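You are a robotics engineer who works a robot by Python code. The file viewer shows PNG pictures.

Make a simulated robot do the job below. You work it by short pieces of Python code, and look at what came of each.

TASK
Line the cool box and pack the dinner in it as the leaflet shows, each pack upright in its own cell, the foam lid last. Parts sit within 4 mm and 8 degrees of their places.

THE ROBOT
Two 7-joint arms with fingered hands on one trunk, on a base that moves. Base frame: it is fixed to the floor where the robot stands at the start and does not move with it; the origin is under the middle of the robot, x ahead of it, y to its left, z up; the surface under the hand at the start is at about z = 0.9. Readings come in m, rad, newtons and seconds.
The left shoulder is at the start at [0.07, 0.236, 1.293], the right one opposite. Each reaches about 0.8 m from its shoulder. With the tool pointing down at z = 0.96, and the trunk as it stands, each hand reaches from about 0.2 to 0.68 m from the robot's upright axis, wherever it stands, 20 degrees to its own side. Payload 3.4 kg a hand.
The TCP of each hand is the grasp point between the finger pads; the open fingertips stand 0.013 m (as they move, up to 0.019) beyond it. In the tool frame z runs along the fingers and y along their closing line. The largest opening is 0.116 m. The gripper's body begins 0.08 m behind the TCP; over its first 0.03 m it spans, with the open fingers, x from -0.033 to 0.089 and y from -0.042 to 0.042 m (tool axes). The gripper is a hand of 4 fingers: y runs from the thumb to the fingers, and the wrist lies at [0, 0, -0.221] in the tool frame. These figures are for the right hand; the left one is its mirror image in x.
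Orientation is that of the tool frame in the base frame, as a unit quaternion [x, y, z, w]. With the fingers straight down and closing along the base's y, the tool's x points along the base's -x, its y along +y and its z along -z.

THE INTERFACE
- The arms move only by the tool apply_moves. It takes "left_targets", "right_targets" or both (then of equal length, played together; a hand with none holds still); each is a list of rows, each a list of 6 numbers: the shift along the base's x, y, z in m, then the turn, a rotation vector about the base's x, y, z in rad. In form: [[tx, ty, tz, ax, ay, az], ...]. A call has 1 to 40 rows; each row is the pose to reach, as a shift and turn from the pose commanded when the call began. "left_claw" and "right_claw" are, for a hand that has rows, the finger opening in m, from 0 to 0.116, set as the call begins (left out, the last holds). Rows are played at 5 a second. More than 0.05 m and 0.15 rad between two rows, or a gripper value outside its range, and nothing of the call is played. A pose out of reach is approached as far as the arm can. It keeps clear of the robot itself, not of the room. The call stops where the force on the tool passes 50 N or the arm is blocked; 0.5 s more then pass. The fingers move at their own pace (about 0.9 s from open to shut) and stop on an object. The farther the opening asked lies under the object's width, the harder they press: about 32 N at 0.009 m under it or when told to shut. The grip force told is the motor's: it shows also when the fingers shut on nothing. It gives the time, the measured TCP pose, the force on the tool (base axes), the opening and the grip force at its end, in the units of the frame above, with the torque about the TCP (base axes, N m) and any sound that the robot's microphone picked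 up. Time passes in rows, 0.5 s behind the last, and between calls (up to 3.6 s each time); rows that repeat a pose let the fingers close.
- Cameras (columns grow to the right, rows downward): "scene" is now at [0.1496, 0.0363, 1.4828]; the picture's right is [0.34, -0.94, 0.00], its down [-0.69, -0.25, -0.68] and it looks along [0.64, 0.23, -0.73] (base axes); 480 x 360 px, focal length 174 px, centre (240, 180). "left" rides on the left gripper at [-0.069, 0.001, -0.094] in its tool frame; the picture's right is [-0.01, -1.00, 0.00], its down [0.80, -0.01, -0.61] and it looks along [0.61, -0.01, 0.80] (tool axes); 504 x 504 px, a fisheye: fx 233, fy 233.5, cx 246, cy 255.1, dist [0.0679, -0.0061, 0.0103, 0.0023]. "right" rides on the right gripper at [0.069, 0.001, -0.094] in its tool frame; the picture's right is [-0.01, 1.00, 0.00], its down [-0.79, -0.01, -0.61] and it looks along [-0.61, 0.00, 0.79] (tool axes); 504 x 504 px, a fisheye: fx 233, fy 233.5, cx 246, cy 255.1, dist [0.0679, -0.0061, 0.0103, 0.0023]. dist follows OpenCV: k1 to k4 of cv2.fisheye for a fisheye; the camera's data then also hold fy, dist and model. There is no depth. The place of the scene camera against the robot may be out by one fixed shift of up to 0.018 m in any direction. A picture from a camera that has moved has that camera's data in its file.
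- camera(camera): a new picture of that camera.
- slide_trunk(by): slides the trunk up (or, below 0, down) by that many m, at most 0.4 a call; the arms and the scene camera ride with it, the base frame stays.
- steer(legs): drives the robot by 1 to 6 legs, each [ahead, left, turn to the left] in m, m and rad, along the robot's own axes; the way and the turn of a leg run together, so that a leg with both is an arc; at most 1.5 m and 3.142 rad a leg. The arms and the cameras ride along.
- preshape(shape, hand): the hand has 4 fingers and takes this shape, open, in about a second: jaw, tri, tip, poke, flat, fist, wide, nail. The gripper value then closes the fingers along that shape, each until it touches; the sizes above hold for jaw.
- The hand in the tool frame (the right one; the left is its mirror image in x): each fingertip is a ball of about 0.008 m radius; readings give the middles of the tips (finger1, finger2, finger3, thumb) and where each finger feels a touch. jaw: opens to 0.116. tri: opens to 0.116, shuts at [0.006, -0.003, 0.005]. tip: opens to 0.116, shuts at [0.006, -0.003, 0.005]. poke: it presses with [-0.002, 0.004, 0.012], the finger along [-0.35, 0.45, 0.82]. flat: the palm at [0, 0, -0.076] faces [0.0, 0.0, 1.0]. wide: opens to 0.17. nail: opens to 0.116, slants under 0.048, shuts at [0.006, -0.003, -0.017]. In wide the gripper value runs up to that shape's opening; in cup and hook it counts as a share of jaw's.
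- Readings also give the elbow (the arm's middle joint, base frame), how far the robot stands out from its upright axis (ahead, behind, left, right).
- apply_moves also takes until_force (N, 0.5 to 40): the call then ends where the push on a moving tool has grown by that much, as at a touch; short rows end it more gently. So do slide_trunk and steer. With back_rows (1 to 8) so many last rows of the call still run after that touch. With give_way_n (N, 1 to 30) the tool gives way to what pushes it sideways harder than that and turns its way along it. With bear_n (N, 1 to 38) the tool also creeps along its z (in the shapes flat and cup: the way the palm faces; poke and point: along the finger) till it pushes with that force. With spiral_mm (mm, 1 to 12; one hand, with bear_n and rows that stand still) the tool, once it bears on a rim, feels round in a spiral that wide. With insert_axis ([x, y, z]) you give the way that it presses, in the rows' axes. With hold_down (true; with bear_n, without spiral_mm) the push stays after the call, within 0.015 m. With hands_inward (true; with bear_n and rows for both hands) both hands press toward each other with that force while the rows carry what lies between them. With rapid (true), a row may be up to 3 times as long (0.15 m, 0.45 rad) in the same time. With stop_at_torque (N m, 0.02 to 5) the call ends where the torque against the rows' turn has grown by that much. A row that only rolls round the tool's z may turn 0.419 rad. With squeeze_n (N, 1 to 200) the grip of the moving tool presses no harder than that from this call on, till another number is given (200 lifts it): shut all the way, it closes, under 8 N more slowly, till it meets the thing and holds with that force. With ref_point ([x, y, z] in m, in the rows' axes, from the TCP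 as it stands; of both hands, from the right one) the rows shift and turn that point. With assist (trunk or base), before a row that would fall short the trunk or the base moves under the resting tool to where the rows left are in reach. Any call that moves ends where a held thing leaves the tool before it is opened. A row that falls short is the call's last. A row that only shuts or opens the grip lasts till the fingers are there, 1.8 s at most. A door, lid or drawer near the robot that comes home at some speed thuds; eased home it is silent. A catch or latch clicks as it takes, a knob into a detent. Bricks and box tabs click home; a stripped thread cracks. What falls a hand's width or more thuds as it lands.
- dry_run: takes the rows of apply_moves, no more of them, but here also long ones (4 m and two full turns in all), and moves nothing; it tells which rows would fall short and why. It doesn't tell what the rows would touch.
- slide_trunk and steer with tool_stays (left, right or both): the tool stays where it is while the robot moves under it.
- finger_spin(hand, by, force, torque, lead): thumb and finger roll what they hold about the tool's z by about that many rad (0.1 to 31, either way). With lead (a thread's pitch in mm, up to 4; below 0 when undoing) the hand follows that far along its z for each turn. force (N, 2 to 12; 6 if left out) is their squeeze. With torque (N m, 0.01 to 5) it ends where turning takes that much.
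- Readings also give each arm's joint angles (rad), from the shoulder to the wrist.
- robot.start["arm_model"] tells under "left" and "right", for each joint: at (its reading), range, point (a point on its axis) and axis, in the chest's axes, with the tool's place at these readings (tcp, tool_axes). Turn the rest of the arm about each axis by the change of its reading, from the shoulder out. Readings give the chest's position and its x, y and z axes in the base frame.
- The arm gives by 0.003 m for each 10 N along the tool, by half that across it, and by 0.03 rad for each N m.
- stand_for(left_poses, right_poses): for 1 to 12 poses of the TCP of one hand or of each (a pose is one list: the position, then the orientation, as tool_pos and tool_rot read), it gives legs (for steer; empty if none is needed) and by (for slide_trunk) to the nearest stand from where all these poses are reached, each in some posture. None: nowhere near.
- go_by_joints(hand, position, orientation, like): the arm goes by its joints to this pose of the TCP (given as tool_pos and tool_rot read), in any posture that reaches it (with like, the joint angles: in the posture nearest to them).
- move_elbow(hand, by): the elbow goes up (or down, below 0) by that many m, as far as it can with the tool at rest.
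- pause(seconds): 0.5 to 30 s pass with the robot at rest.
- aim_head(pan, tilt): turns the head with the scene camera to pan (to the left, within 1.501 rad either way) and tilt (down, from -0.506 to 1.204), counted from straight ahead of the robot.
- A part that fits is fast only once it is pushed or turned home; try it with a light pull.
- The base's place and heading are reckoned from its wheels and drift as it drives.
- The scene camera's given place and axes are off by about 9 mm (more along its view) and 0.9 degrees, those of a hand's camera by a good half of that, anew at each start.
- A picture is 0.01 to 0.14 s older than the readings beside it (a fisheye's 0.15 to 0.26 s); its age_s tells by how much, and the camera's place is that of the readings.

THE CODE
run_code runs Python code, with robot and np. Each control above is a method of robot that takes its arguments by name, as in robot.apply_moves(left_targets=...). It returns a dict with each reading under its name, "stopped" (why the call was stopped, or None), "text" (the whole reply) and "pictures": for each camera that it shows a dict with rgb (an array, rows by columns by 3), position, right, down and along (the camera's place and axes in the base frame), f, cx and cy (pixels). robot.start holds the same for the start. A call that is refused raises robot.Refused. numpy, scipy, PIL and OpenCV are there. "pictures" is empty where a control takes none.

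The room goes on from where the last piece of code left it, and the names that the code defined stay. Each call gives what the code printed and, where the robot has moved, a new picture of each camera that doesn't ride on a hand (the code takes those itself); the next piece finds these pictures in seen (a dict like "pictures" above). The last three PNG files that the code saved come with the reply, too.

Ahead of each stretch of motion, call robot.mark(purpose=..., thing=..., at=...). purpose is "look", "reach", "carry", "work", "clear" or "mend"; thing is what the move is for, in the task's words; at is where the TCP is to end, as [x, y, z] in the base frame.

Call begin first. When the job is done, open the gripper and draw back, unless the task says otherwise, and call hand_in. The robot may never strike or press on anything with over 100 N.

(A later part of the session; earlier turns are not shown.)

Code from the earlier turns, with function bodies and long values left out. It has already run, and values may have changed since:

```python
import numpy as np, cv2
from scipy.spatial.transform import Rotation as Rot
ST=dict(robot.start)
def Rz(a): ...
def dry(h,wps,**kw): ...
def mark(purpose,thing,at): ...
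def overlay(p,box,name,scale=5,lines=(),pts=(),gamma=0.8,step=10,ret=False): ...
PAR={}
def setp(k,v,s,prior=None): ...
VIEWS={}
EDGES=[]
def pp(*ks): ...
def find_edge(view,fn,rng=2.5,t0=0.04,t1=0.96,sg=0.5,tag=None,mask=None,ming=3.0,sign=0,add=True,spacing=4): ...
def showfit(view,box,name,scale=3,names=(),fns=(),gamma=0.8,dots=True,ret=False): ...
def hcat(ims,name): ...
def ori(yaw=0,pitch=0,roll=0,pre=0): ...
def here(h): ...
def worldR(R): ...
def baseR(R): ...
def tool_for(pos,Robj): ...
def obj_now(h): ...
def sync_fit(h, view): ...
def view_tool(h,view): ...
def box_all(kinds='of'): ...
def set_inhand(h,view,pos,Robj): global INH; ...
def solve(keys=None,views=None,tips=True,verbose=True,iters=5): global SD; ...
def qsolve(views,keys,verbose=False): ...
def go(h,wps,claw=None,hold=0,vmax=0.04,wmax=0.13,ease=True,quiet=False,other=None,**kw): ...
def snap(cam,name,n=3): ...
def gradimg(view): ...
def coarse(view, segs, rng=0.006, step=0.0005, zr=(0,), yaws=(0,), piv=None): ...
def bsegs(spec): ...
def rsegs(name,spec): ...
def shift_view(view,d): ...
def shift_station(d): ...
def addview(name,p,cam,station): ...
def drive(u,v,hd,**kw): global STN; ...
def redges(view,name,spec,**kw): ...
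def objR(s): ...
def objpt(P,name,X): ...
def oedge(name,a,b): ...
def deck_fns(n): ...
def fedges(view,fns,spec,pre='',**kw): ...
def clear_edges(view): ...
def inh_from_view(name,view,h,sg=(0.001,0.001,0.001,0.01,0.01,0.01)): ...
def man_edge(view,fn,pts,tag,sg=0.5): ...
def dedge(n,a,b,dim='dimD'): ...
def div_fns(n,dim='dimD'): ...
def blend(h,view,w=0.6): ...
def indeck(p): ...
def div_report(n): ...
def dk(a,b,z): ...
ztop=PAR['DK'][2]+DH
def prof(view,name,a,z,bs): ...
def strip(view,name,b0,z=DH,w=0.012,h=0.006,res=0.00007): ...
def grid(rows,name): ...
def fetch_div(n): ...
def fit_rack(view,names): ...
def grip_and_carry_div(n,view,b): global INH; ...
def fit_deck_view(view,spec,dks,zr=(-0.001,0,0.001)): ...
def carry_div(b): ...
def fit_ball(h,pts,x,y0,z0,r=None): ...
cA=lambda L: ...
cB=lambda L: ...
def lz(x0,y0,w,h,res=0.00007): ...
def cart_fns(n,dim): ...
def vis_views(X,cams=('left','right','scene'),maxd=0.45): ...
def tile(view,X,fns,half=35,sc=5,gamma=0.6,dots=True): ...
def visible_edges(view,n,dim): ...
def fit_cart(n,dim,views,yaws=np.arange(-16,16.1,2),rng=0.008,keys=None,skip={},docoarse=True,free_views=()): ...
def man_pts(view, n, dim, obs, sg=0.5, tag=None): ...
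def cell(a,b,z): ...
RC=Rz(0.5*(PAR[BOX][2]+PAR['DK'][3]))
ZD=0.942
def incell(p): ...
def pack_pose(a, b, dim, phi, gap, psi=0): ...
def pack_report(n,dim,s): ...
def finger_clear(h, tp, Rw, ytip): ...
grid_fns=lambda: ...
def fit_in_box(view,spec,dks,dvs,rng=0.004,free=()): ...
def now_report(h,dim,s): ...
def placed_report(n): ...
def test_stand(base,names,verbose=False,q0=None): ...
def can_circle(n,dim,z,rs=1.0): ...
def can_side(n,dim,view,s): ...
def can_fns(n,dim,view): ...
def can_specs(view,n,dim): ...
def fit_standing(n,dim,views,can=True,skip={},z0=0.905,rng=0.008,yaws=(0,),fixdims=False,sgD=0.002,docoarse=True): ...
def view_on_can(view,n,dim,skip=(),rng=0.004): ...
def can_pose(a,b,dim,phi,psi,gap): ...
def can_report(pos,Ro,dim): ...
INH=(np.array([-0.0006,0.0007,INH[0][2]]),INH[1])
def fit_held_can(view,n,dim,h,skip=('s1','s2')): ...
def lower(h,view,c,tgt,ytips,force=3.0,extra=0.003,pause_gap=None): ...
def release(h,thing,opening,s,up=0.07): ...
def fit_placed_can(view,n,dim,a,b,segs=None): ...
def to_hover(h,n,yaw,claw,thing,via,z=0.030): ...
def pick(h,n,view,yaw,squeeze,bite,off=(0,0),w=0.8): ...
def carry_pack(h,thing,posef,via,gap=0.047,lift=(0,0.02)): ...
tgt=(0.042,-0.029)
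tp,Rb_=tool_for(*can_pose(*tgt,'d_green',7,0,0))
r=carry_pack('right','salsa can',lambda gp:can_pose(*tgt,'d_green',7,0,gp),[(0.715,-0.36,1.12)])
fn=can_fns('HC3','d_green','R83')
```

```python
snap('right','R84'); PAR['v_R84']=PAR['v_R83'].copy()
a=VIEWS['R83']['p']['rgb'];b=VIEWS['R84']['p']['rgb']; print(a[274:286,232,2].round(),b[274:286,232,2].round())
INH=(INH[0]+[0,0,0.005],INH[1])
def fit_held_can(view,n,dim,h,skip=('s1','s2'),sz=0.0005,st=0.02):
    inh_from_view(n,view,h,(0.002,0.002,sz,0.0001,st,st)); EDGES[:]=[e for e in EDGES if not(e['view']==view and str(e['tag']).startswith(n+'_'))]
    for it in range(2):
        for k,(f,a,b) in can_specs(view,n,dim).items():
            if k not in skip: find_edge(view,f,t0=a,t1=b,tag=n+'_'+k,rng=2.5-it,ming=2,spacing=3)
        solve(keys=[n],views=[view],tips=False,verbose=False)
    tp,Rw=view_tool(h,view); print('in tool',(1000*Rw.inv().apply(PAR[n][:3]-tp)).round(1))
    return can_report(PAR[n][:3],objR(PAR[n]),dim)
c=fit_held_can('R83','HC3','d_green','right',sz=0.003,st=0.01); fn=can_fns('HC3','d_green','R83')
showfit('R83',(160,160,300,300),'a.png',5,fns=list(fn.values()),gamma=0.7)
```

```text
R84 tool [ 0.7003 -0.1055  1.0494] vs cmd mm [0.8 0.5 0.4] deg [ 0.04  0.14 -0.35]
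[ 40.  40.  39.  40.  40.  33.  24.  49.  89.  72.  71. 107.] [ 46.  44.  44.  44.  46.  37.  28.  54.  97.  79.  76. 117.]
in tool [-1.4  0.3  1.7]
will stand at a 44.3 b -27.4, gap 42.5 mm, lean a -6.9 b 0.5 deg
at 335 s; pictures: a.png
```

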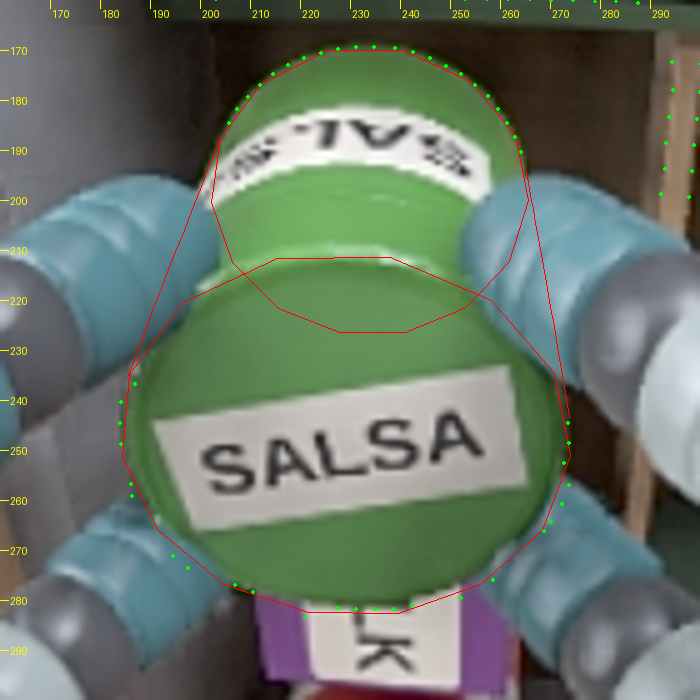

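```python
sync_fit('right','R83'); p,R=here('right'); dxy=RC.apply([0.042-c[0],-0.029-c[1],0])
r=go('right',[(p+dxy-[0,0,0.012],R,0.008),(p+dxy-[0,0,0.034],R,0.012),(p+dxy-[0,0,0.0405],R,0.005)]); print(ST['right_touch'])
```

```text
right err mm [-3.6 -1.1  0.5] deg [0.35 0.07 0.2 ]
t 337.3 stopped: no
right T [ 0.6948 -0.1067  1.0101] F [-0.2  0.5  2.2] M [ 0.01  0.04 -0.01] open 0.027 grip 14.3 q [ 1.38  0.7  -1.39  1.55 -1.84  1.62  1.56]
[[0.0144, 0.0153, 0.0044], [-0.0144, 0.0165, 0.0045], [-0.0146, -0.0181, 0.0033], [0.0156, -0.0157, 0.004]]
at 337 s; pictures: scene
```

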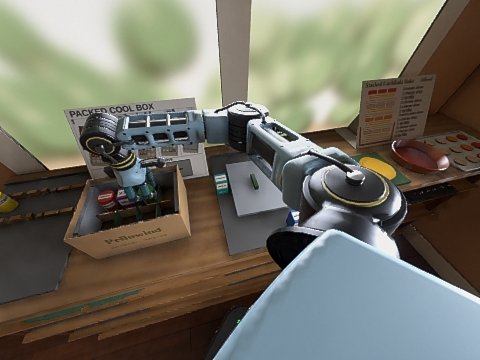

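```python
snap('right','R85')
fit_in_box('R85',[('Fo',0.1,0.3)],[('sN',0.03,0.22),('sF',0.03,0.22),('sN',0.29,0.36),('sF',0.29,0.36),('R',0.03,0.45),('R',0.55,0.97),('N',0.03,0.18),('F',0.03,0.18)],
 [('V3','tL',0.03,0.45),('V3','tL',0.55,0.97)])
INH=(np.array([-0.0014,0.0003,0.002]),INH[1])
c=fit_held_can('R85','HC4','d_green','right',skip=('s1','s2','b0','b1'),sz=0.002,st=0.005); fn=can_fns('HC4','d_green','R85')
showfit('R85',(0,0,504,400),'a.png',2,fns=grid_fns()+box_all('o')+list(fn.values()),names=['WB','WR','WF'],gamma=0.8)
hcat([overlay(VIEWS[v]['p'],(160,160,300,300),'',4.5,gamma=0.7,ret=True) for v in ('R83','R85')],'b.png')
```

```text
R85 tool [ 0.6949 -0.1071  1.01  ] vs cmd mm [-3.6 -1.5  0.4] deg [0.07 0.12 0.33]
n 192 median|r| 0.24 rms 0.54
R85 DKR5 26 1.01 0.46
R85 DKF7 11 -0.55 0.14
view shift [-0.5 -1.  -1. ]
v_R85 [-0.7  1.2  0.1  1.3 -1.7  3.2] +- [0.2 0.2 0.1 1.4 1.1 1. ]
in tool [-1.4  0.1  3.1]
will stand at a 39.6 b -28.8, gap 1.7 mm, lean a -6.9 b 0.0 deg
at 337 s; pictures: a.png, b.png
```

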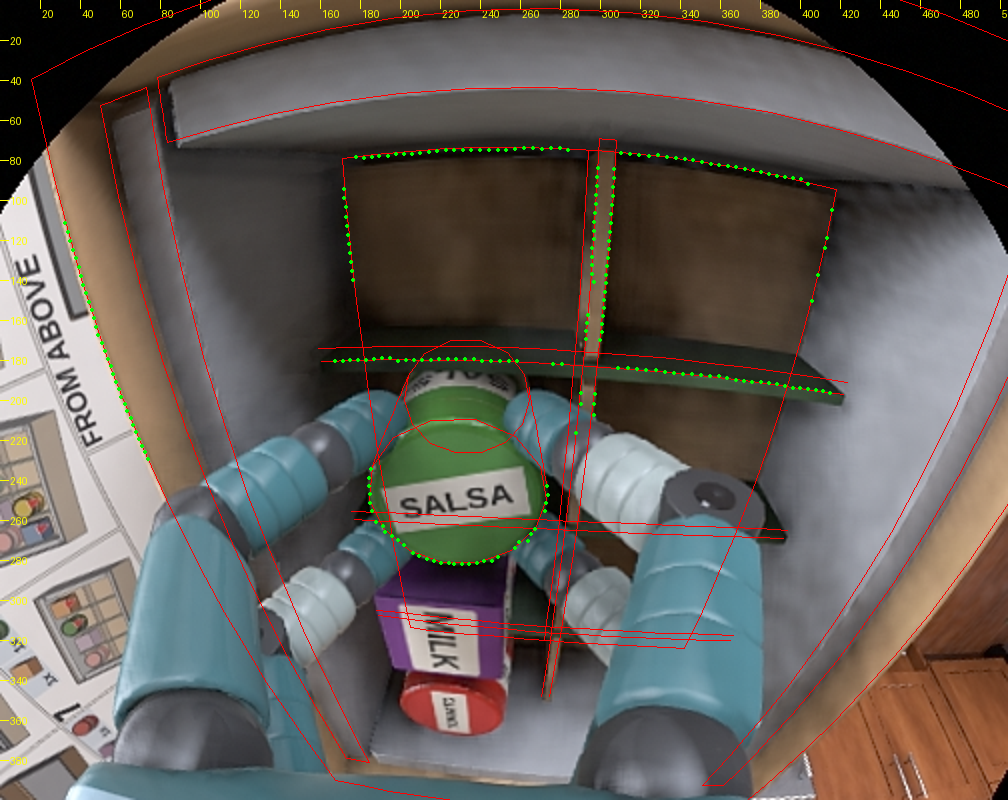

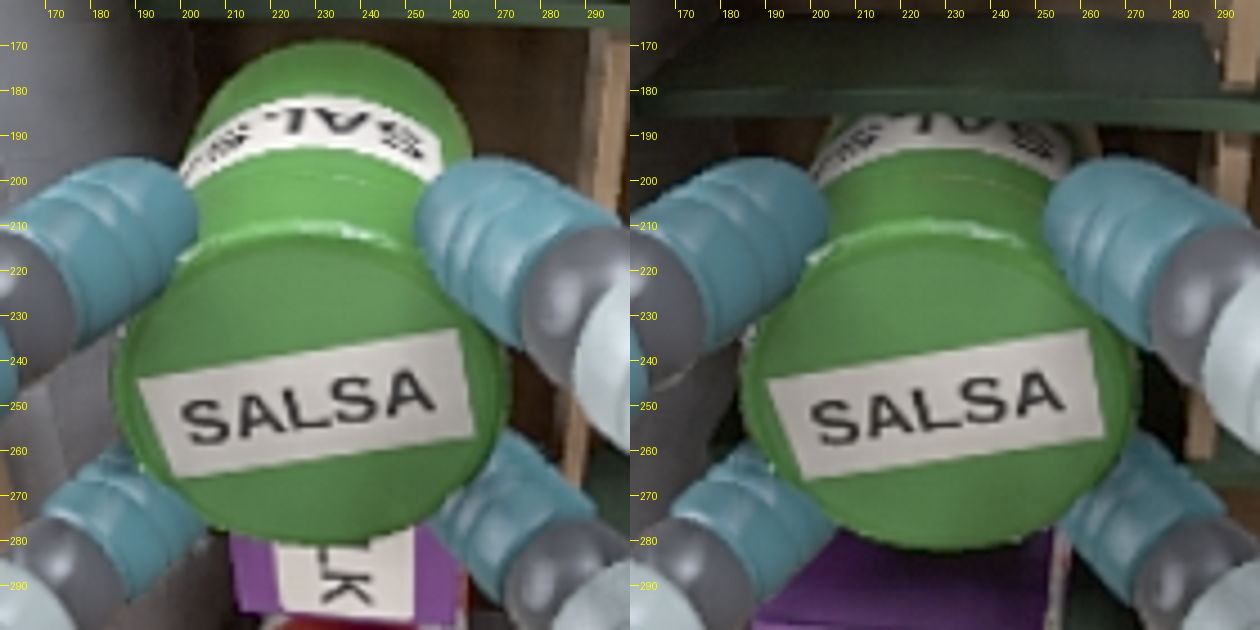

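```python
p,R=here('right'); dxy=RC.apply([0.0008,0.0,0])
r=go('right',[(p+dxy+[0,0,0.003],R,0.001),(p+dxy+[0,0,0.0025],R,0.001),(p+dxy+[0,0,0.0],R,0.001)]); print(ST['right_touch'])
```

```text
right err mm [-2.   0.   1.1] deg [0.19 0.1  0.19]
t 339.7 stopped: no
right T [ 0.6972 -0.1055  1.0107] F [0.2 0.5 1.4] M [-0.04 -0.01  0.  ] open 0.027 grip 13.6 q [ 1.38  0.7  -1.39  1.54 -1.84  1.62  1.55]
[[0.0149, 0.0159, 0.0037], [-0.0148, 0.0169, 0.0046], [-0.0151, -0.0177, 0.0043], [0.016, -0.0158, 0.0038]]
at 340 s; pictures: scene
```

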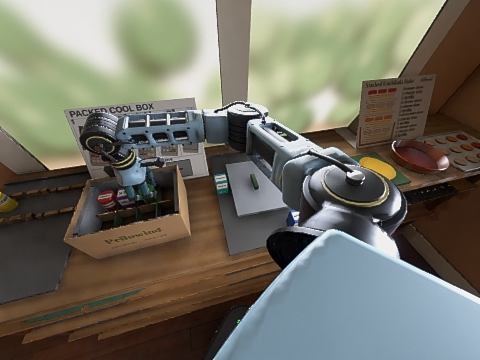

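```python
snap('right','R86')
fit_in_box('R86',[('Fo',0.1,0.3)],[('sN',0.03,0.22),('sF',0.03,0.22),('sN',0.29,0.36),('sF',0.29,0.36),('N',0.03,0.18),('F',0.03,0.18)],
 [('V3','tL',0.03,0.45),('V3','tL',0.55,0.97)])
c=fit_held_can('R86','HC5','d_green','right',skip=('s1','s2','b0','b1'),sz=0.002,st=0.005); fn=can_fns('HC5','d_green','R86')
showfit('R86',(0,0,504,400),'a.png',2,fns=grid_fns()+box_all('o')+list(fn.values()),names=['WB','WR','WF'],gamma=0.8)
```

```text
R86 tool [ 0.698  -0.106   1.0099] vs cmd mm [-1.2 -0.5  0.3] deg [-0.01  0.08  0.25]
n 148 median|r| 0.22 rms 0.52
R86 DKsF3 3 0.23 0.76
R86 DKF5 12 -0.61 0.31
view shift [ 0.  -0.5 -1. ]
v_R86 [-0.2  0.9 -0.3  0.  -0.7  1.5] +- [0.2 0.2 0.2 1.4 1.2 1. ]
in tool [-2.   0.1  3.9]
will stand at a 42.1 b -27.6, gap 0.9 mm, lean a -6.9 b -0.0 deg
at 340 s; pictures: a.png
```

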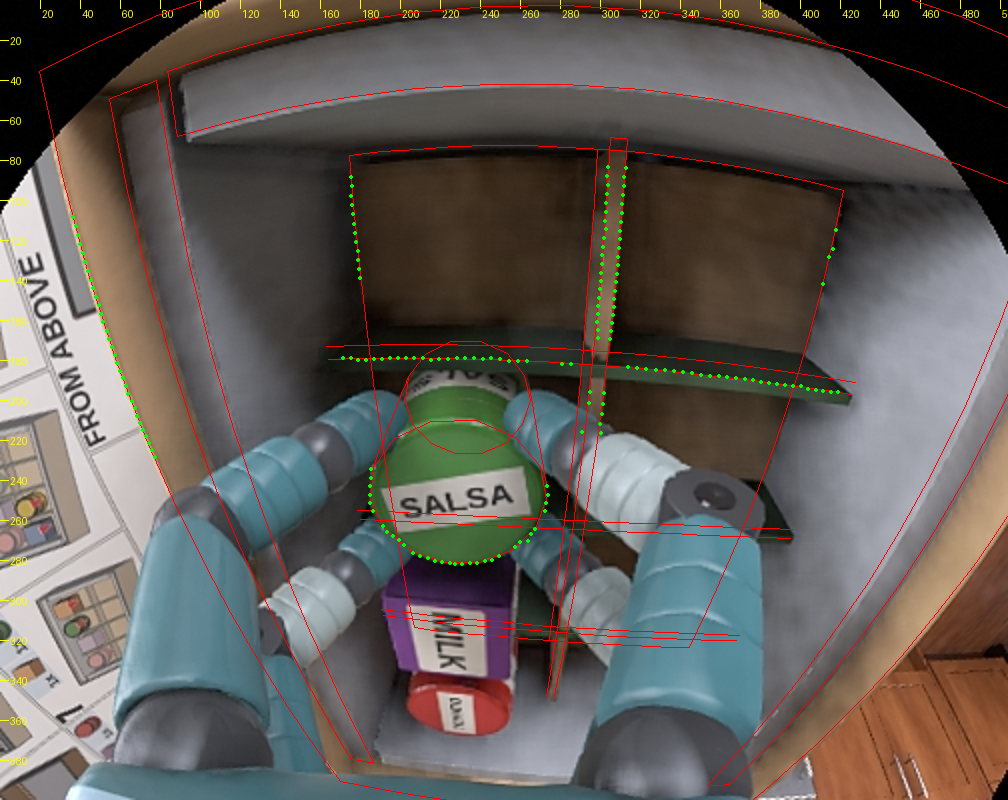

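```python
setp('V3',list(dk(0,-0.0581,ztop))+[PAR['DK'][3]+np.radians(0.3),0,0],[0.0005,0.0005,0.0005,0.02,0.02,0.003])
clear_edges('R86'); clear_edges('R85'); clear_edges('R83'); PAR['v_R86']=np.zeros(6); shift_view('R86',np.array([0,0.0015,0]))
fit_in_box('R86',[('Fo',0.1,0.3)],[('sN',0.03,0.22),('sF',0.03,0.22),('sN',0.29,0.36),('sF',0.29,0.36),('N',0.03,0.18),('F',0.03,0.18),('R',0.05,0.45),('R',0.55,0.95)],
 [('V3','tL',0.03,0.45),('V3','tR',0.03,0.45),('V3','tR',0.55,0.97),('V3','tL',0.55,0.97),('V2','tL',0.01,0.12)],rng=0.0015,free=['V3'])
c=fit_held_can('R86','HC5','d_green','right',skip=('s1','s2','b0','b1'),sz=0.002,st=0.005); fn=can_fns('HC5','d_green','R86'); div_report('V3')
showfit('R86',(100,40,460,380),'a.png',2.8,fns=grid_fns()+box_all('o')+list(fn.values()),names=['WB','WR','WF'],gamma=0.6)
```

```text
n 243 median|r| 0.28 rms 0.55
R86 DKN4 8 0.88 0.34
R86 DKF5 12 -0.7 0.26
view shift [ 0.  1. -1.]
v_R86 [ 0.  -1.5 -2.1  0.8 -3.   2.3] +- [0.2 0.2 0.2 1.4 1.2 1.1]
in tool [-2.   0.1  3.9]
will stand at a 42.3 b -30.8, gap 0.8 mm, lean a -7.0 b 0.0 deg
top [  0.03 -57.81  36.06] bottom [  0.   -58.11   0.46] rot [-0.48  0.05  0.23]
at 340 s; pictures: a.png
```

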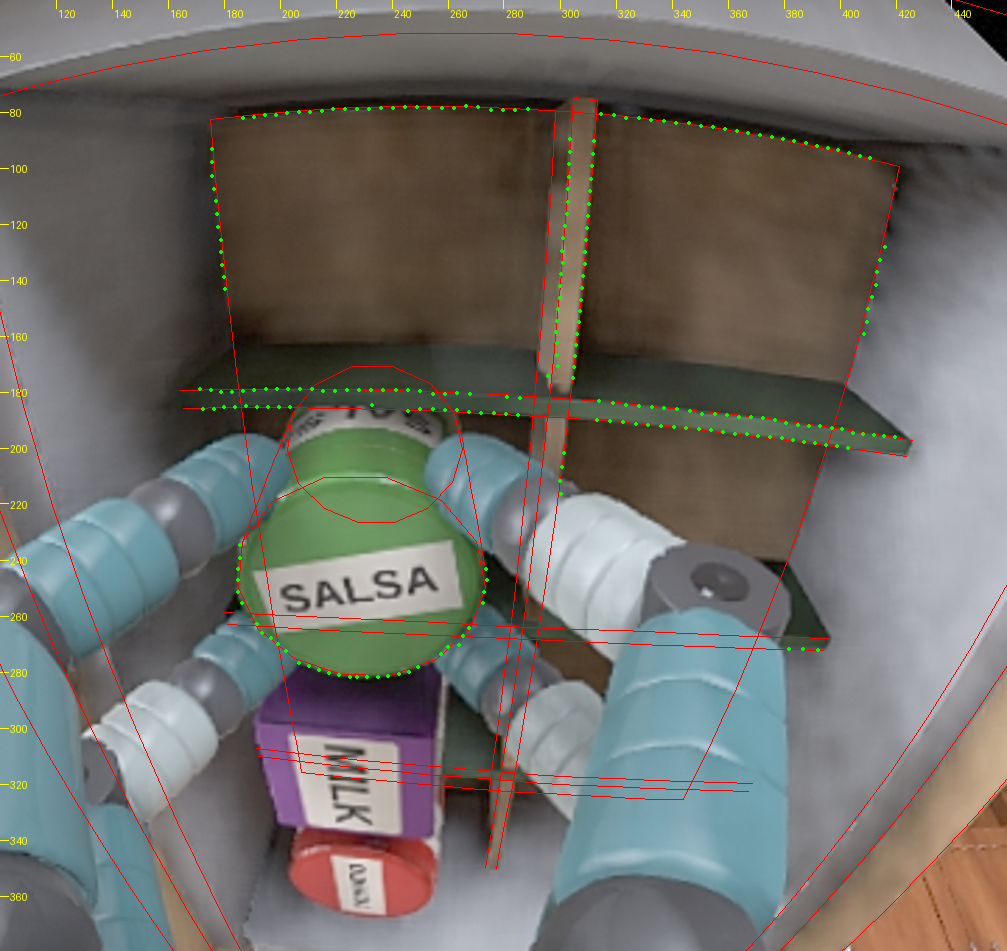

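```python
p,R=here('right'); dxy=RC.apply([0.0,0.0015,0])
r=go('right',[(p+dxy+[0,0,0.002],R,0.0013),(p+dxy+[0,0,0.0],R,0.001)],quiet=True)
r=release('right','salsa can',0.038,1)
```

```text
right err mm [-1.1 -0.1 -2. ] deg [0.35 0.07 0.2 ]
t 344.9 stopped: no
right T [ 0.6981 -0.1041  1.0776] F [-0.3 -0.3 -0.4] M [-0.01 -0.03 -0.02] open 0.039 grip 0.0 q [ 1.48  0.68 -1.33  1.52 -1.77  1.75  1.54]
at 345 s; pictures: scene
```

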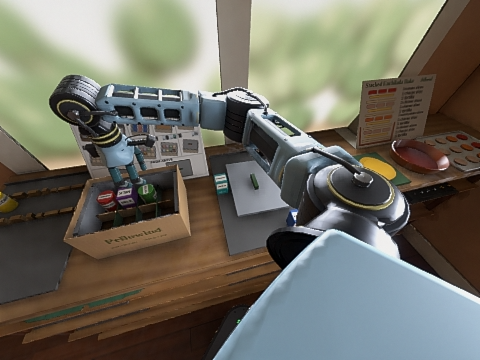

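```python
snap('right','R87')
fit_in_box('R87',[('Fo',0.03,0.45),('No',0.1,0.5),('Ro',0.1,0.9)],[('sN',0.03,0.22),('sF',0.03,0.22),('sN',0.29,0.45),('sF',0.29,0.45),('R',0.03,0.45),('R',0.55,0.97),('N',0.03,0.18),('N',0.3,0.42),('F',0.03,0.18)],
 [('V3','tL',0.03,0.45),('V3','tR',0.03,0.45),('V3','tL',0.55,0.97),('V2','tL',0.03,0.45)])
fit_placed_can('R87','Pgreen','d_green',0.0425,-0.029); fn=can_fns('Pgreen','d_green','R87')
showfit('R87',(60,0,460,350),'a.png',2.6,fns=grid_fns()+box_all('o')+list(fn.values())+list(cart_fns('Pmilk','dMilk').values())[:4]+[can_circle('Pred','d_red',0)],gamma=0.7)
```

```text
R87 tool [ 0.6985 -0.1044  1.0779] vs cmd mm [-0.7 -0.3 -1.7] deg [0.1  0.07 0.24]
n 257 median|r| 0.37 rms 0.66
R87 boxRo2 36 -0.74 0.52
R87 DKR5 19 0.89 0.17
R87 dv3 9 -0.45 1.06
view shift [0. 2. 1.]
v_R87 [ 0.5 -1.2 -0.2  4.1 -1.4  1.2] +- [0.3 0.2 0.2 1.2 1.1 1. ]
Pgreen cell frame [ 38.9 -30.4  61.9] box [  37.9  -29.8 1003.9] deck [ 40.  -31.1  61.4] yaw -2.4
at 345 s; pictures: a.png
```

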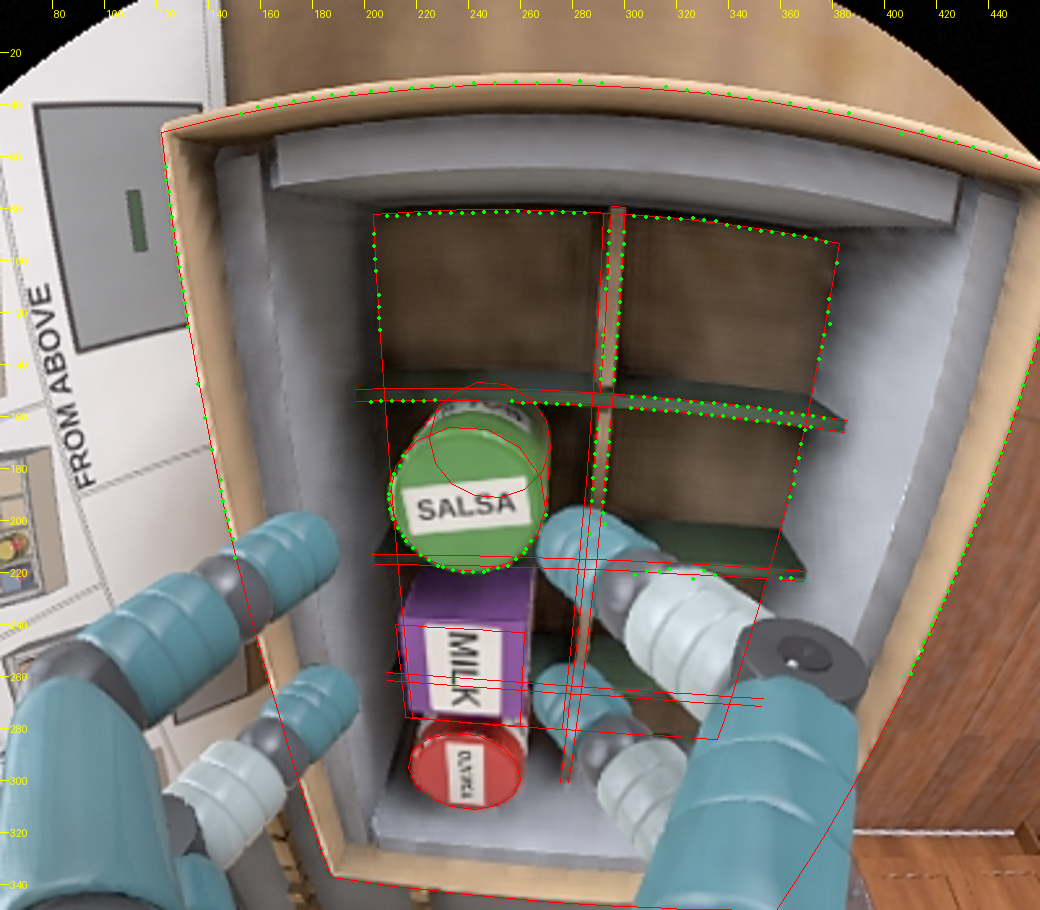

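```python
EDGES[:]=[e for e in EDGES if not(e['view']=='R87' and e['tag'] in('boxRo2','dv3'))]
qsolve(['R87'],['Pgreen'],True); placed_report('Pgreen'); pp('v_R87')
grid([[tile(v,PAR['Pmilk'][:3],list(cart_fns('Pmilk','dMilk').values())[:4],h,400/(2*h),0.7,dots=False) for v,h in [('R78',50),('R79',75),('R80',45)]],
      [tile(v,PAR['Pmilk'][:3],list(cart_fns('Pmilk','dMilk').values())[:4],h,400/(2*h),0.7,dots=False) for v,h in [('R74',40),('R87',35),('L73',40)]]],'a.png')
```

```text
n 240 median|r| 0.27 rms 0.54
Pgreen cell frame [ 39.  -30.6  61.9] box [  38.   -30.  1003.9] deck [ 40.1 -31.3  61.4] yaw -2.4
v_R87 [ 0.5 -1.7 -0.8  1.8 -2.4  1.6] +- [0.3 0.3 0.2 1.3 1.2 1.1]
at 345 s; pictures: a.png
```

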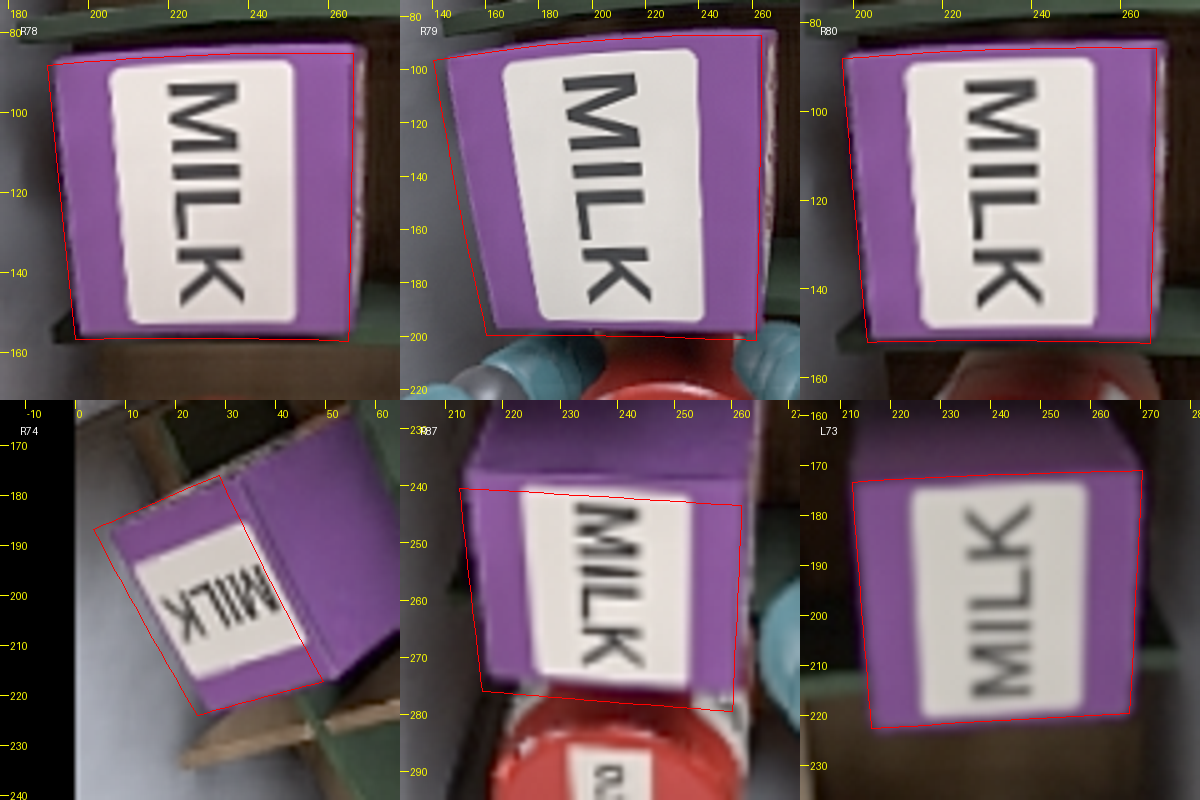

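```python
setp('Pmilk',list(cell(0.0405,0.029,ZD+0.066))+[PAR['Pmilk'][3],0,0],[0.004,0.004,0.002,0.05,0.001,0.001]); fn=cart_fns('Pmilk','dMilk'); setp('dMilk',[0.042,0.042,0.0655],[0.001,0.001,0.001])
vs=['R78','R79','R80','R74','R87','L73']
for it in range(3):
    for v in vs:
        EDGES[:]=[e for e in EDGES if not(e['view']==v and str(e['tag']).startswith('Pmilk'))]
        for k,a,b in [('tF',0.1,0.9),('tL',0.03,0.17),('tL',0.83,0.97),('tR',0.03,0.17),('tR',0.83,0.97)]+([('tN',0.1,0.9)] if v[0]=='L' else []):
            find_edge(v,fn[k],t0=a,t1=b,tag='Pmilk%s%.2f'%(k,a),rng=2.5 if it==0 else 1.5,ming=2,spacing=3)
        if v[0]=='R' and v!='R74':
            find_edge(v,fn['tN'],t0=0.1,t1=0.9,tag='PmilkN',rng=1.0,ming=2,spacing=3)
    solve(keys=['Pmilk','dMilk'],views=vs,tips=False,verbose=it==2)
placed_report('Pmilk'); pp('dMilk')
grid([[tile(v,PAR['Pmilk'][:3],list(cart_fns('Pmilk','dMilk').values())[:4],h,400/(2*h),0.7) for v,h in [('R78',50),('R79',75),('R80',45)]],
      [tile(v,PAR['Pmilk'][:3],list(cart_fns('Pmilk','dMilk').values())[:4],h,400/(2*h),0.7) for v,h in [('R74',40),('R87',35),('L73',40)]]],'a.png')
```

```text
n 1606 median|r| 0.32 rms 0.91
Pmilk cell frame [41.  29.6 66. ] box [  40.2   30.2 1008. ] deck [42.  28.9 65.6] yaw 0.1
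dMilk [42.3 42.1 65.5] +- [0.1 0.1 1. ]
at 345 s; pictures: a.png
```

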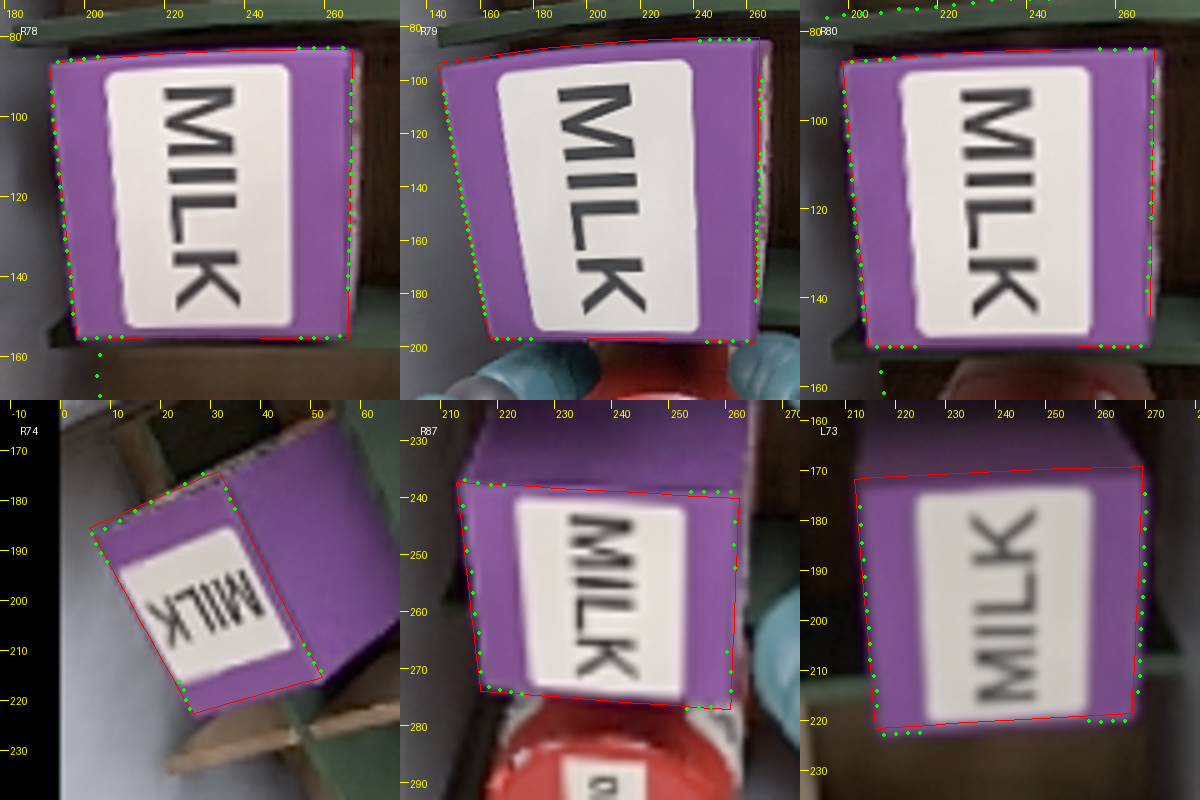

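```python
def lean_hand(yaw,phi_a,phi_b=0):
    # hand pointing down with its wrist leaning by phi_a toward +a and phi_b toward +b (deg); base-frame rotation
    Rw=RC*Rot.from_rotvec(np.radians([-phi_b,phi_a,0]))*RC.inv()*worldR(ori(yaw)); return baseR(Rw)
Rg=lean_hand(92.3,-12); Rw=worldR(Rg)
mid=PAR['Pgreen'][:3]+[0,0,-0.0108]
g=mid-Rw.apply([-0.0012,0.0006,0.0048])
print(g,[finger_clear('right',g,Rw,y) for y in (0.021,0.028)],[finger_clear('right',g+RC.apply([0.0038,0.0012,0]),Rw,y) for y in (0.021,0.026)])
sync_fit('right','R87')
mark('mend','salsa can',g)
r=go('right',[(g+[0,0,0.04],Rg,0.012),(g+[0,0,0.024],Rg,0.005)],claw=0.040,hold=1)
```

```text
[ 0.70257595 -0.10742417  0.9979625 ] [{'back': 5.8}, {'back': 1.8}] [{'back': 2.2}, {'back': -0.7}]
right err mm [-0.7  1.7  1.3] deg [0.35 0.07 0.17]
t 346.9 stopped: no
right T [ 0.7018 -0.1058  1.0233] F [ 0.1 -0.9 -0.1] M [-0.03  0.06  0.02] open 0.0403 grip 0.0 q [ 1.4   0.71 -1.4   1.6  -1.91  1.64  1.6 ]
at 347 s; pictures: scene
```

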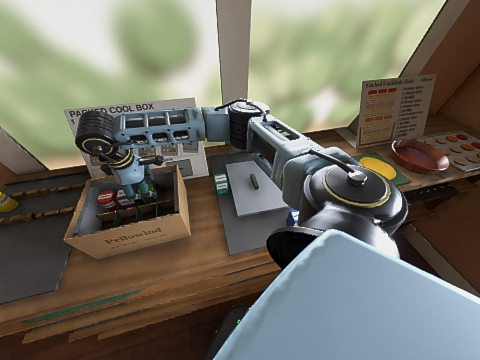

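```python
snap('right','R88')
stdR=dict(spec=[('Fo',0.1,0.3)],dks=[('sN',0.03,0.22),('sF',0.03,0.22),('sN',0.29,0.36),('sF',0.29,0.36),('N',0.03,0.18),('F',0.03,0.18),('R',0.05,0.45),('R',0.55,0.95)],dvs=[('V3','tL',0.03,0.45),('V3','tR',0.03,0.45),('V3','tR',0.55,0.97),('V3','tL',0.55,0.97)])
fit_in_box('R88',**stdR,rng=0.003)
fit_placed_can('R88','Pgreen','d_green',0.039,-0.0305); fn=can_fns('Pgreen','d_green','R88')
tp,Rw_=view_tool('right','R88'); print('tool',tp.round(4),'cmd',here('right')[0].round(4))
showfit('R88',(100,40,460,380),'a.png',2.8,fns=grid_fns()+box_all('o')+list(fn.values()),names=['WB'],gamma=0.6)
```

```text
R88 tool [ 0.702  -0.1061  1.0231] vs cmd mm [-0.6  1.3  1.1] deg [ 0.2  -0.    0.18]
n 222 median|r| 0.29 rms 0.51
R88 DKsF3 3 0.27 0.71
R88 DKN4 8 0.65 0.34
R88 DKF5 10 -0.82 0.55
view shift [-0.5  2.5 -1. ]
v_R88 [-0.2 -1.3 -2.1  1.1 -3.2  1.3] +- [0.2 0.2 0.2 1.4 1.2 1. ]
Pgreen cell frame [ 39.5 -28.4  61.5] box [  38.5  -27.8 1003.5] deck [ 40.6 -29.2  61. ] yaw -2.4
tool [ 0.7025 -0.1086  1.024 ] cmd [ 0.7026 -0.1074  1.022 ]
at 347 s; pictures: a.png
```

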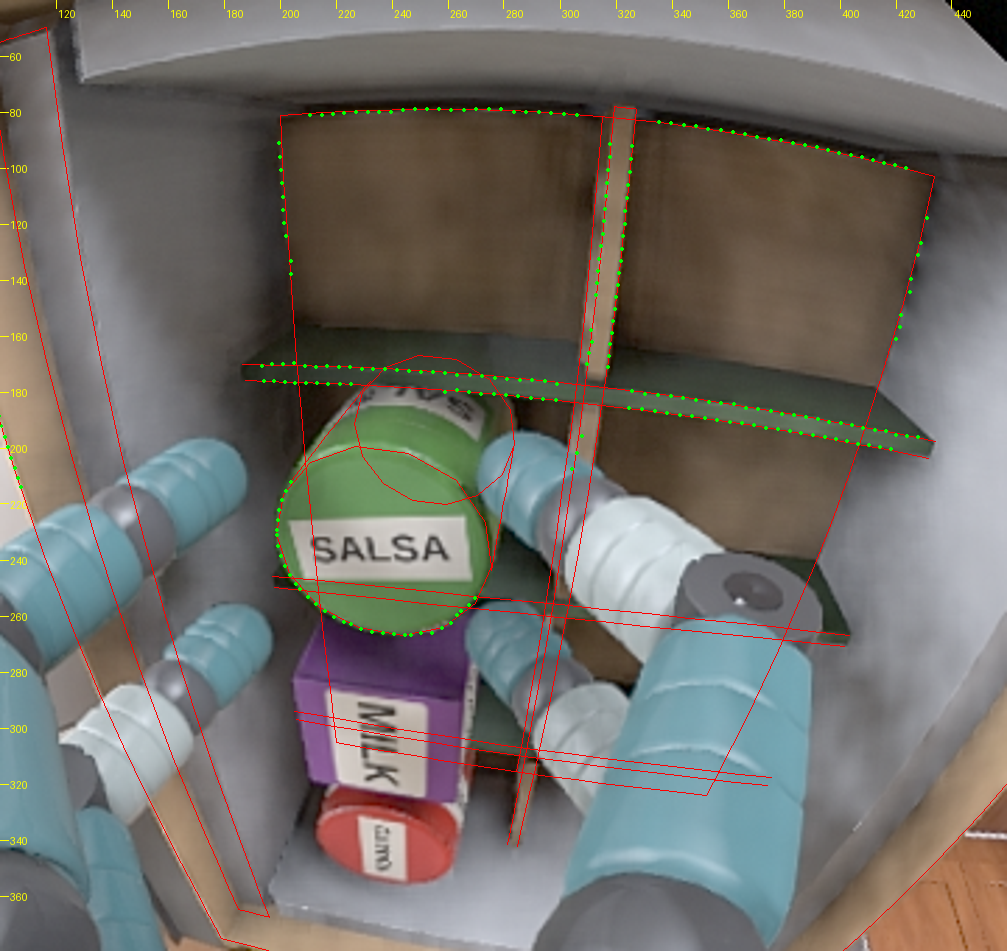

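```python
mid=PAR['Pgreen'][:3]+RC.apply([-0.0002,-0.0005,0])+[0,0,-0.0100]
g=mid-Rw.apply([-0.0012,0.0006,0.0048])
sync_fit('right','R88')
r=go('right',[(g+[0,0,0.015],Rg,0.004),(g,Rg,0.003)],until_force=4)
if not r['stopped']:
    r=go('right',[(g,Rg)],claw=0.0,hold=5,squeeze_n=9); print(ST['right_touch'],ST['right_fingertips'])
```

```text
right err mm [-0.9  1.6  1.2] deg [-0.3   0.18  0.2 ]
t 349.1 stopped: no
right T [ 0.7019 -0.1042  0.9995] F [-0.6 -0.6 -0.7] M [-0.04 -0.01 -0.02] open 0.0403 grip 0.1 q [ 1.36  0.69 -1.42  1.57 -1.94  1.6   1.6 ]
right err mm [-0.9  1.5  0.9] deg [-0.2   0.24  0.21]
t 351.2 stopped: no
right T [ 0.7019 -0.1043  0.9992] F [ 0.2  0.7 -0.1] M [ 0.01  0.01 -0.04] open 0.0311 grip 7.9 q [ 1.36  0.69 -1.42  1.57 -1.94  1.6   1.6 ]
[[0.015, 0.0183, 0.0051], [-0.0144, 0.0167, 0.0052], [-0.0151, -0.0176, 0.0031], [0.015, -0.0184, 0.0034]] [[0.019, 0.024, 0.0035], [-0.019, 0.0209, 0.0049], [-0.0194, -0.0216, 0.0041], [0.0191, -0.0227, 0.0039]]
at 351 s; pictures: scene
```

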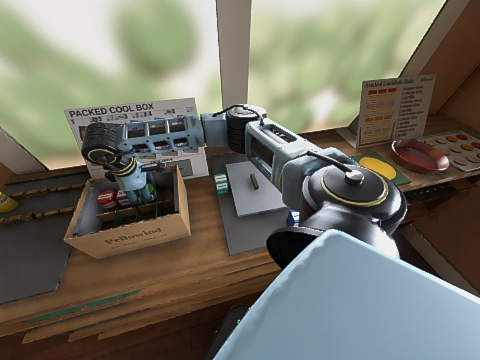

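```python
snap('right','R89'); fit_in_box('R89',**stdR,rng=0.003)
fit_placed_can('R89','Pg2','d_green',0.0395,-0.029); fn=can_fns('Pg2','d_green','R89')
tp,Rw_=view_tool('right','R89'); print('tool',tp.round(4),'cmd',here('right')[0].round(4),[finger_clear('right',tp,Rw_,y) for y in (0.021,0.026)])
showfit('R89',(100,40,460,380),'a.png',2.8,fns=grid_fns()+box_all('o')+list(fn.values()),names=['WB'],gamma=0.6)
```

```text
R89 tool [ 0.7021 -0.1037  0.9986] vs cmd mm [-0.7  2.1  0.2] deg [-0.41  0.13  0.19]
n 268 median|r| 0.27 rms 0.53
R89 DKsN2 3 0.17 0.72
R89 DKsF3 4 0.44 1.1
R89 DKN4 13 0.51 0.26
R89 DKF5 12 -0.7 0.36
view shift [-0.5  1.5  0. ]
v_R89 [ 0.  -1.2 -1.2  1.2 -3.6  2.1] +- [0.1 0.2 0.1 1.3 1.  0.9]
Pg2 cell frame [ 40.3 -28.5  62.4] box [  39.3  -27.9 1004.4] deck [ 41.4 -29.3  61.8] yaw -2.4
tool [ 0.7025 -0.1055  0.9988] cmd [ 0.7028 -0.1058  0.9983] [{'back': 5.9}, {'back': 3.1}]
at 351 s; pictures: a.png
```

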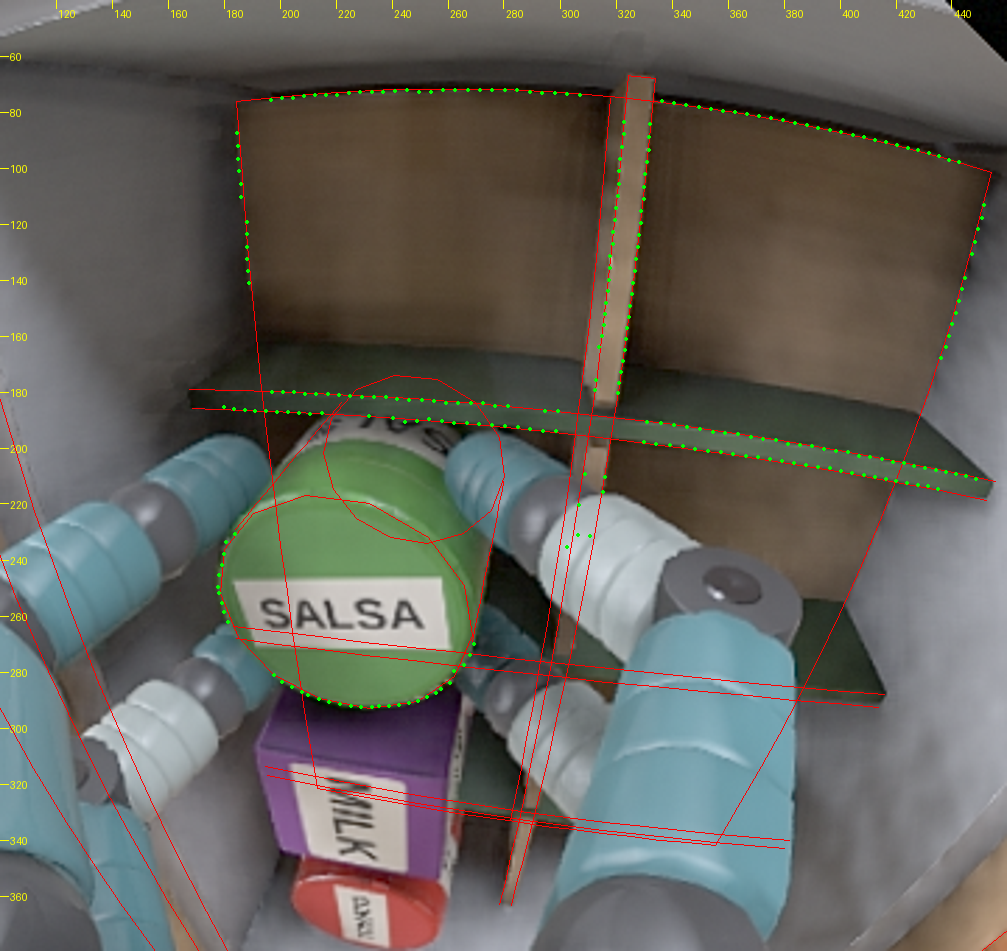

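```python
p,R=here('right'); dxy=RC.apply([0.0028,-0.0002,0])
r=go('right',[(p+[0,0,0.003],R,0.0012),(p+dxy+[0,0,0.003],R,0.0012),(p+dxy+[0,0,0.0],R,0.001)],hold=1); print(ST['right_touch'])
```

```text
right err mm [-2.   2.7 -0.3] deg [-0.3   0.18  0.2 ]
t 353.4 stopped: no
right T [ 0.7036 -0.1032  0.998 ] F [-0.4  0.1 -0.6] M [-0.02  0.03  0.03] open 0.0308 grip 9.5 q [ 1.36  0.69 -1.42  1.56 -1.94  1.6   1.59]
[[0.0148, 0.0175, 0.0047], [-0.0136, 0.0167, 0.0052], [-0.0142, -0.0165, 0.0024], [0.0148, -0.0185, 0.0026]]
at 353 s; pictures: scene
```

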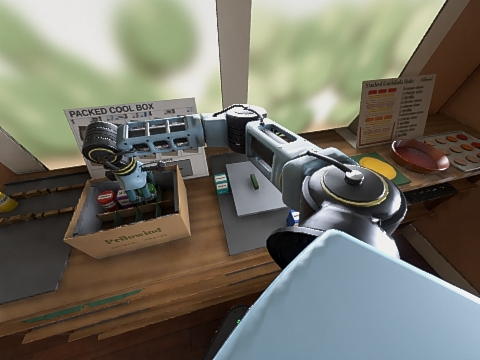

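```python
snap('right','R90'); fit_in_box('R90',**stdR,rng=0.003)
fit_placed_can('R90','Pg3','d_green',0.0425,-0.029); fn=can_fns('Pg3','d_green','R90')
tp,Rw_=view_tool('right','R90'); print('tool',tp.round(4),'cmd',here('right')[0].round(4),[finger_clear('right',tp,Rw_,y) for y in (0.021,0.026)])
hcat([showfit(v,(160,160,300,310),'',4.3,fns=list(can_fns(n,'d_green',v).values()),gamma=0.6,ret=True,dots=False) for v,n in [('R89','Pg2'),('R90','Pg3')]],'a.png')
```

```text
R90 tool [ 0.7043 -0.1036  0.9978] vs cmd mm [-1.3  2.2 -0.6] deg [-0.37  0.11  0.24]
n 262 median|r| 0.29 rms 0.53
R90 DKsF3 4 0.73 0.71
R90 DKF5 12 -0.63 0.28
R90 DKR7 27 0.55 0.33
view shift [-1.  2. -1.]
v_R90 [-0.7 -0.8 -2.1  1.8 -3.8  2.6] +- [0.1 0.2 0.1 1.3 1.  0.9]
Pg3 cell frame [ 43.8 -27.8  61.8] box [  42.8  -27.2 1003.8] deck [ 44.9 -28.5  61.3] yaw -2.4
tool [ 0.7052 -0.1057  0.9991] cmd [ 0.7056 -0.1059  0.9983] [{'back': 3.5}, {'back': 0.6}]
at 353 s; pictures: a.png
```

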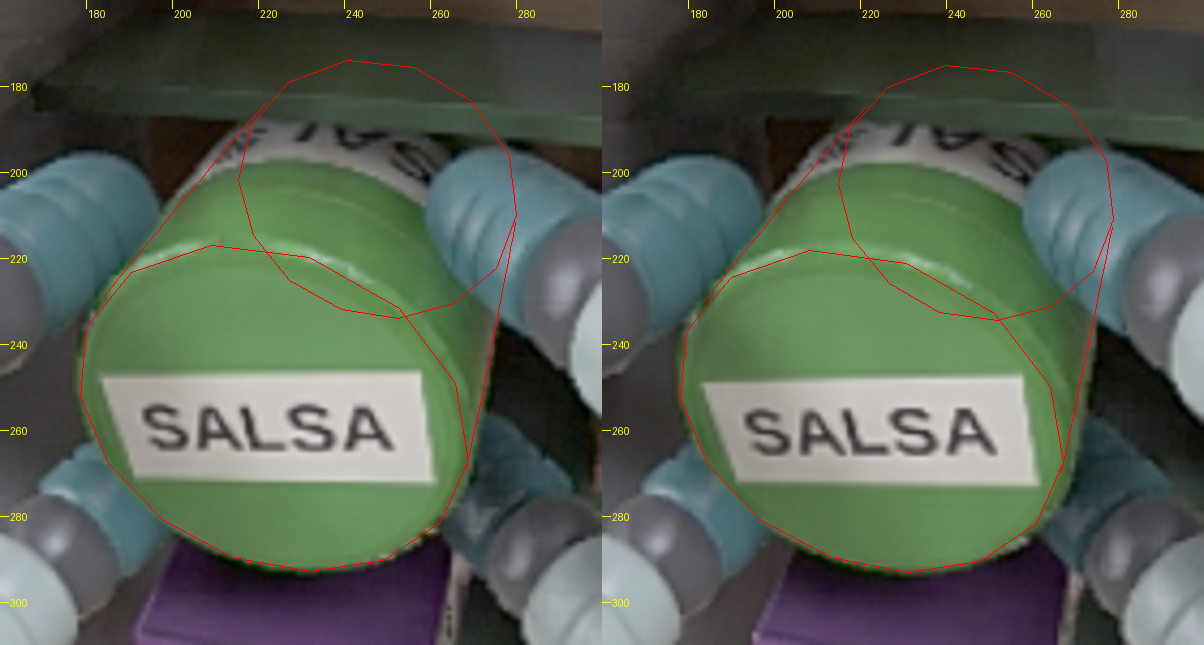

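```python
r=release('right','salsa can',0.0365,0,up=0.08)
```

```text
right err mm [-4.   3.6 -2.8] deg [-0.14  0.15  0.22]
t 356.6 stopped: no
right T [ 0.7016 -0.1023  1.0755] F [-0.2 -0.5  0.2] M [-0.01 -0.03  0.02] open 0.0356 grip 0.1 q [ 1.48  0.68 -1.34  1.57 -1.85  1.74  1.57]
at 357 s; pictures: scene
```

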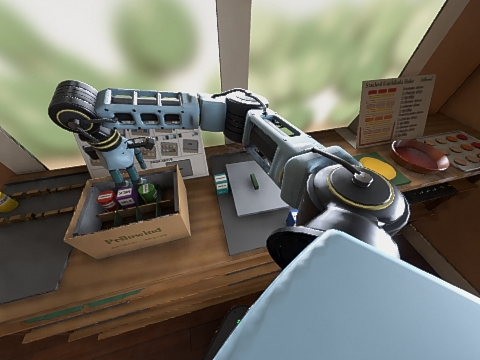

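```python
snap('right','R91')
hiR=dict(spec=[('Fo',0.03,0.45),('No',0.1,0.5)],dks=[('sN',0.03,0.22),('sF',0.03,0.22),('sN',0.29,0.45),('sF',0.29,0.45),('R',0.03,0.45),('R',0.55,0.97),('N',0.03,0.18),('N',0.3,0.42),('F',0.03,0.18)],
 dvs=[('V3','tL',0.03,0.45),('V3','tR',0.03,0.45),('V3','tL',0.55,0.97)])
fit_in_box('R91',**hiR)
fit_placed_can('R91','Pgreen','d_green',0.0425,-0.029); fn=can_fns('Pgreen','d_green','R91')
showfit('R91',(60,0,460,350),'a.png',2.6,fns=grid_fns()+box_all('o')+list(fn.values())+list(cart_fns('Pmilk','dMilk').values())[:4]+[can_circle('Pred','d_red',0)],gamma=0.7)
```

```text
R91 tool [ 0.7029 -0.1031  1.0755] vs cmd mm [-2.7  2.7 -2.8] deg [-0.31  0.11  0.25]
n 220 median|r| 0.3 rms 0.53
R91 boxFo0 29 1.0 0.56
R91 DKF8 8 -0.52 0.27
view shift [-1.5  2.  -1. ]
v_R91 [-1.  -1.2 -1.3  2.  -3.   1.1] +- [0.3 0.3 0.2 1.3 1.2 1.1]
Pgreen cell frame [ 42.8 -30.5  61.9] box [  41.8  -29.9 1003.9] deck [ 43.9 -31.2  61.4] yaw -2.4
at 357 s; pictures: a.png
```

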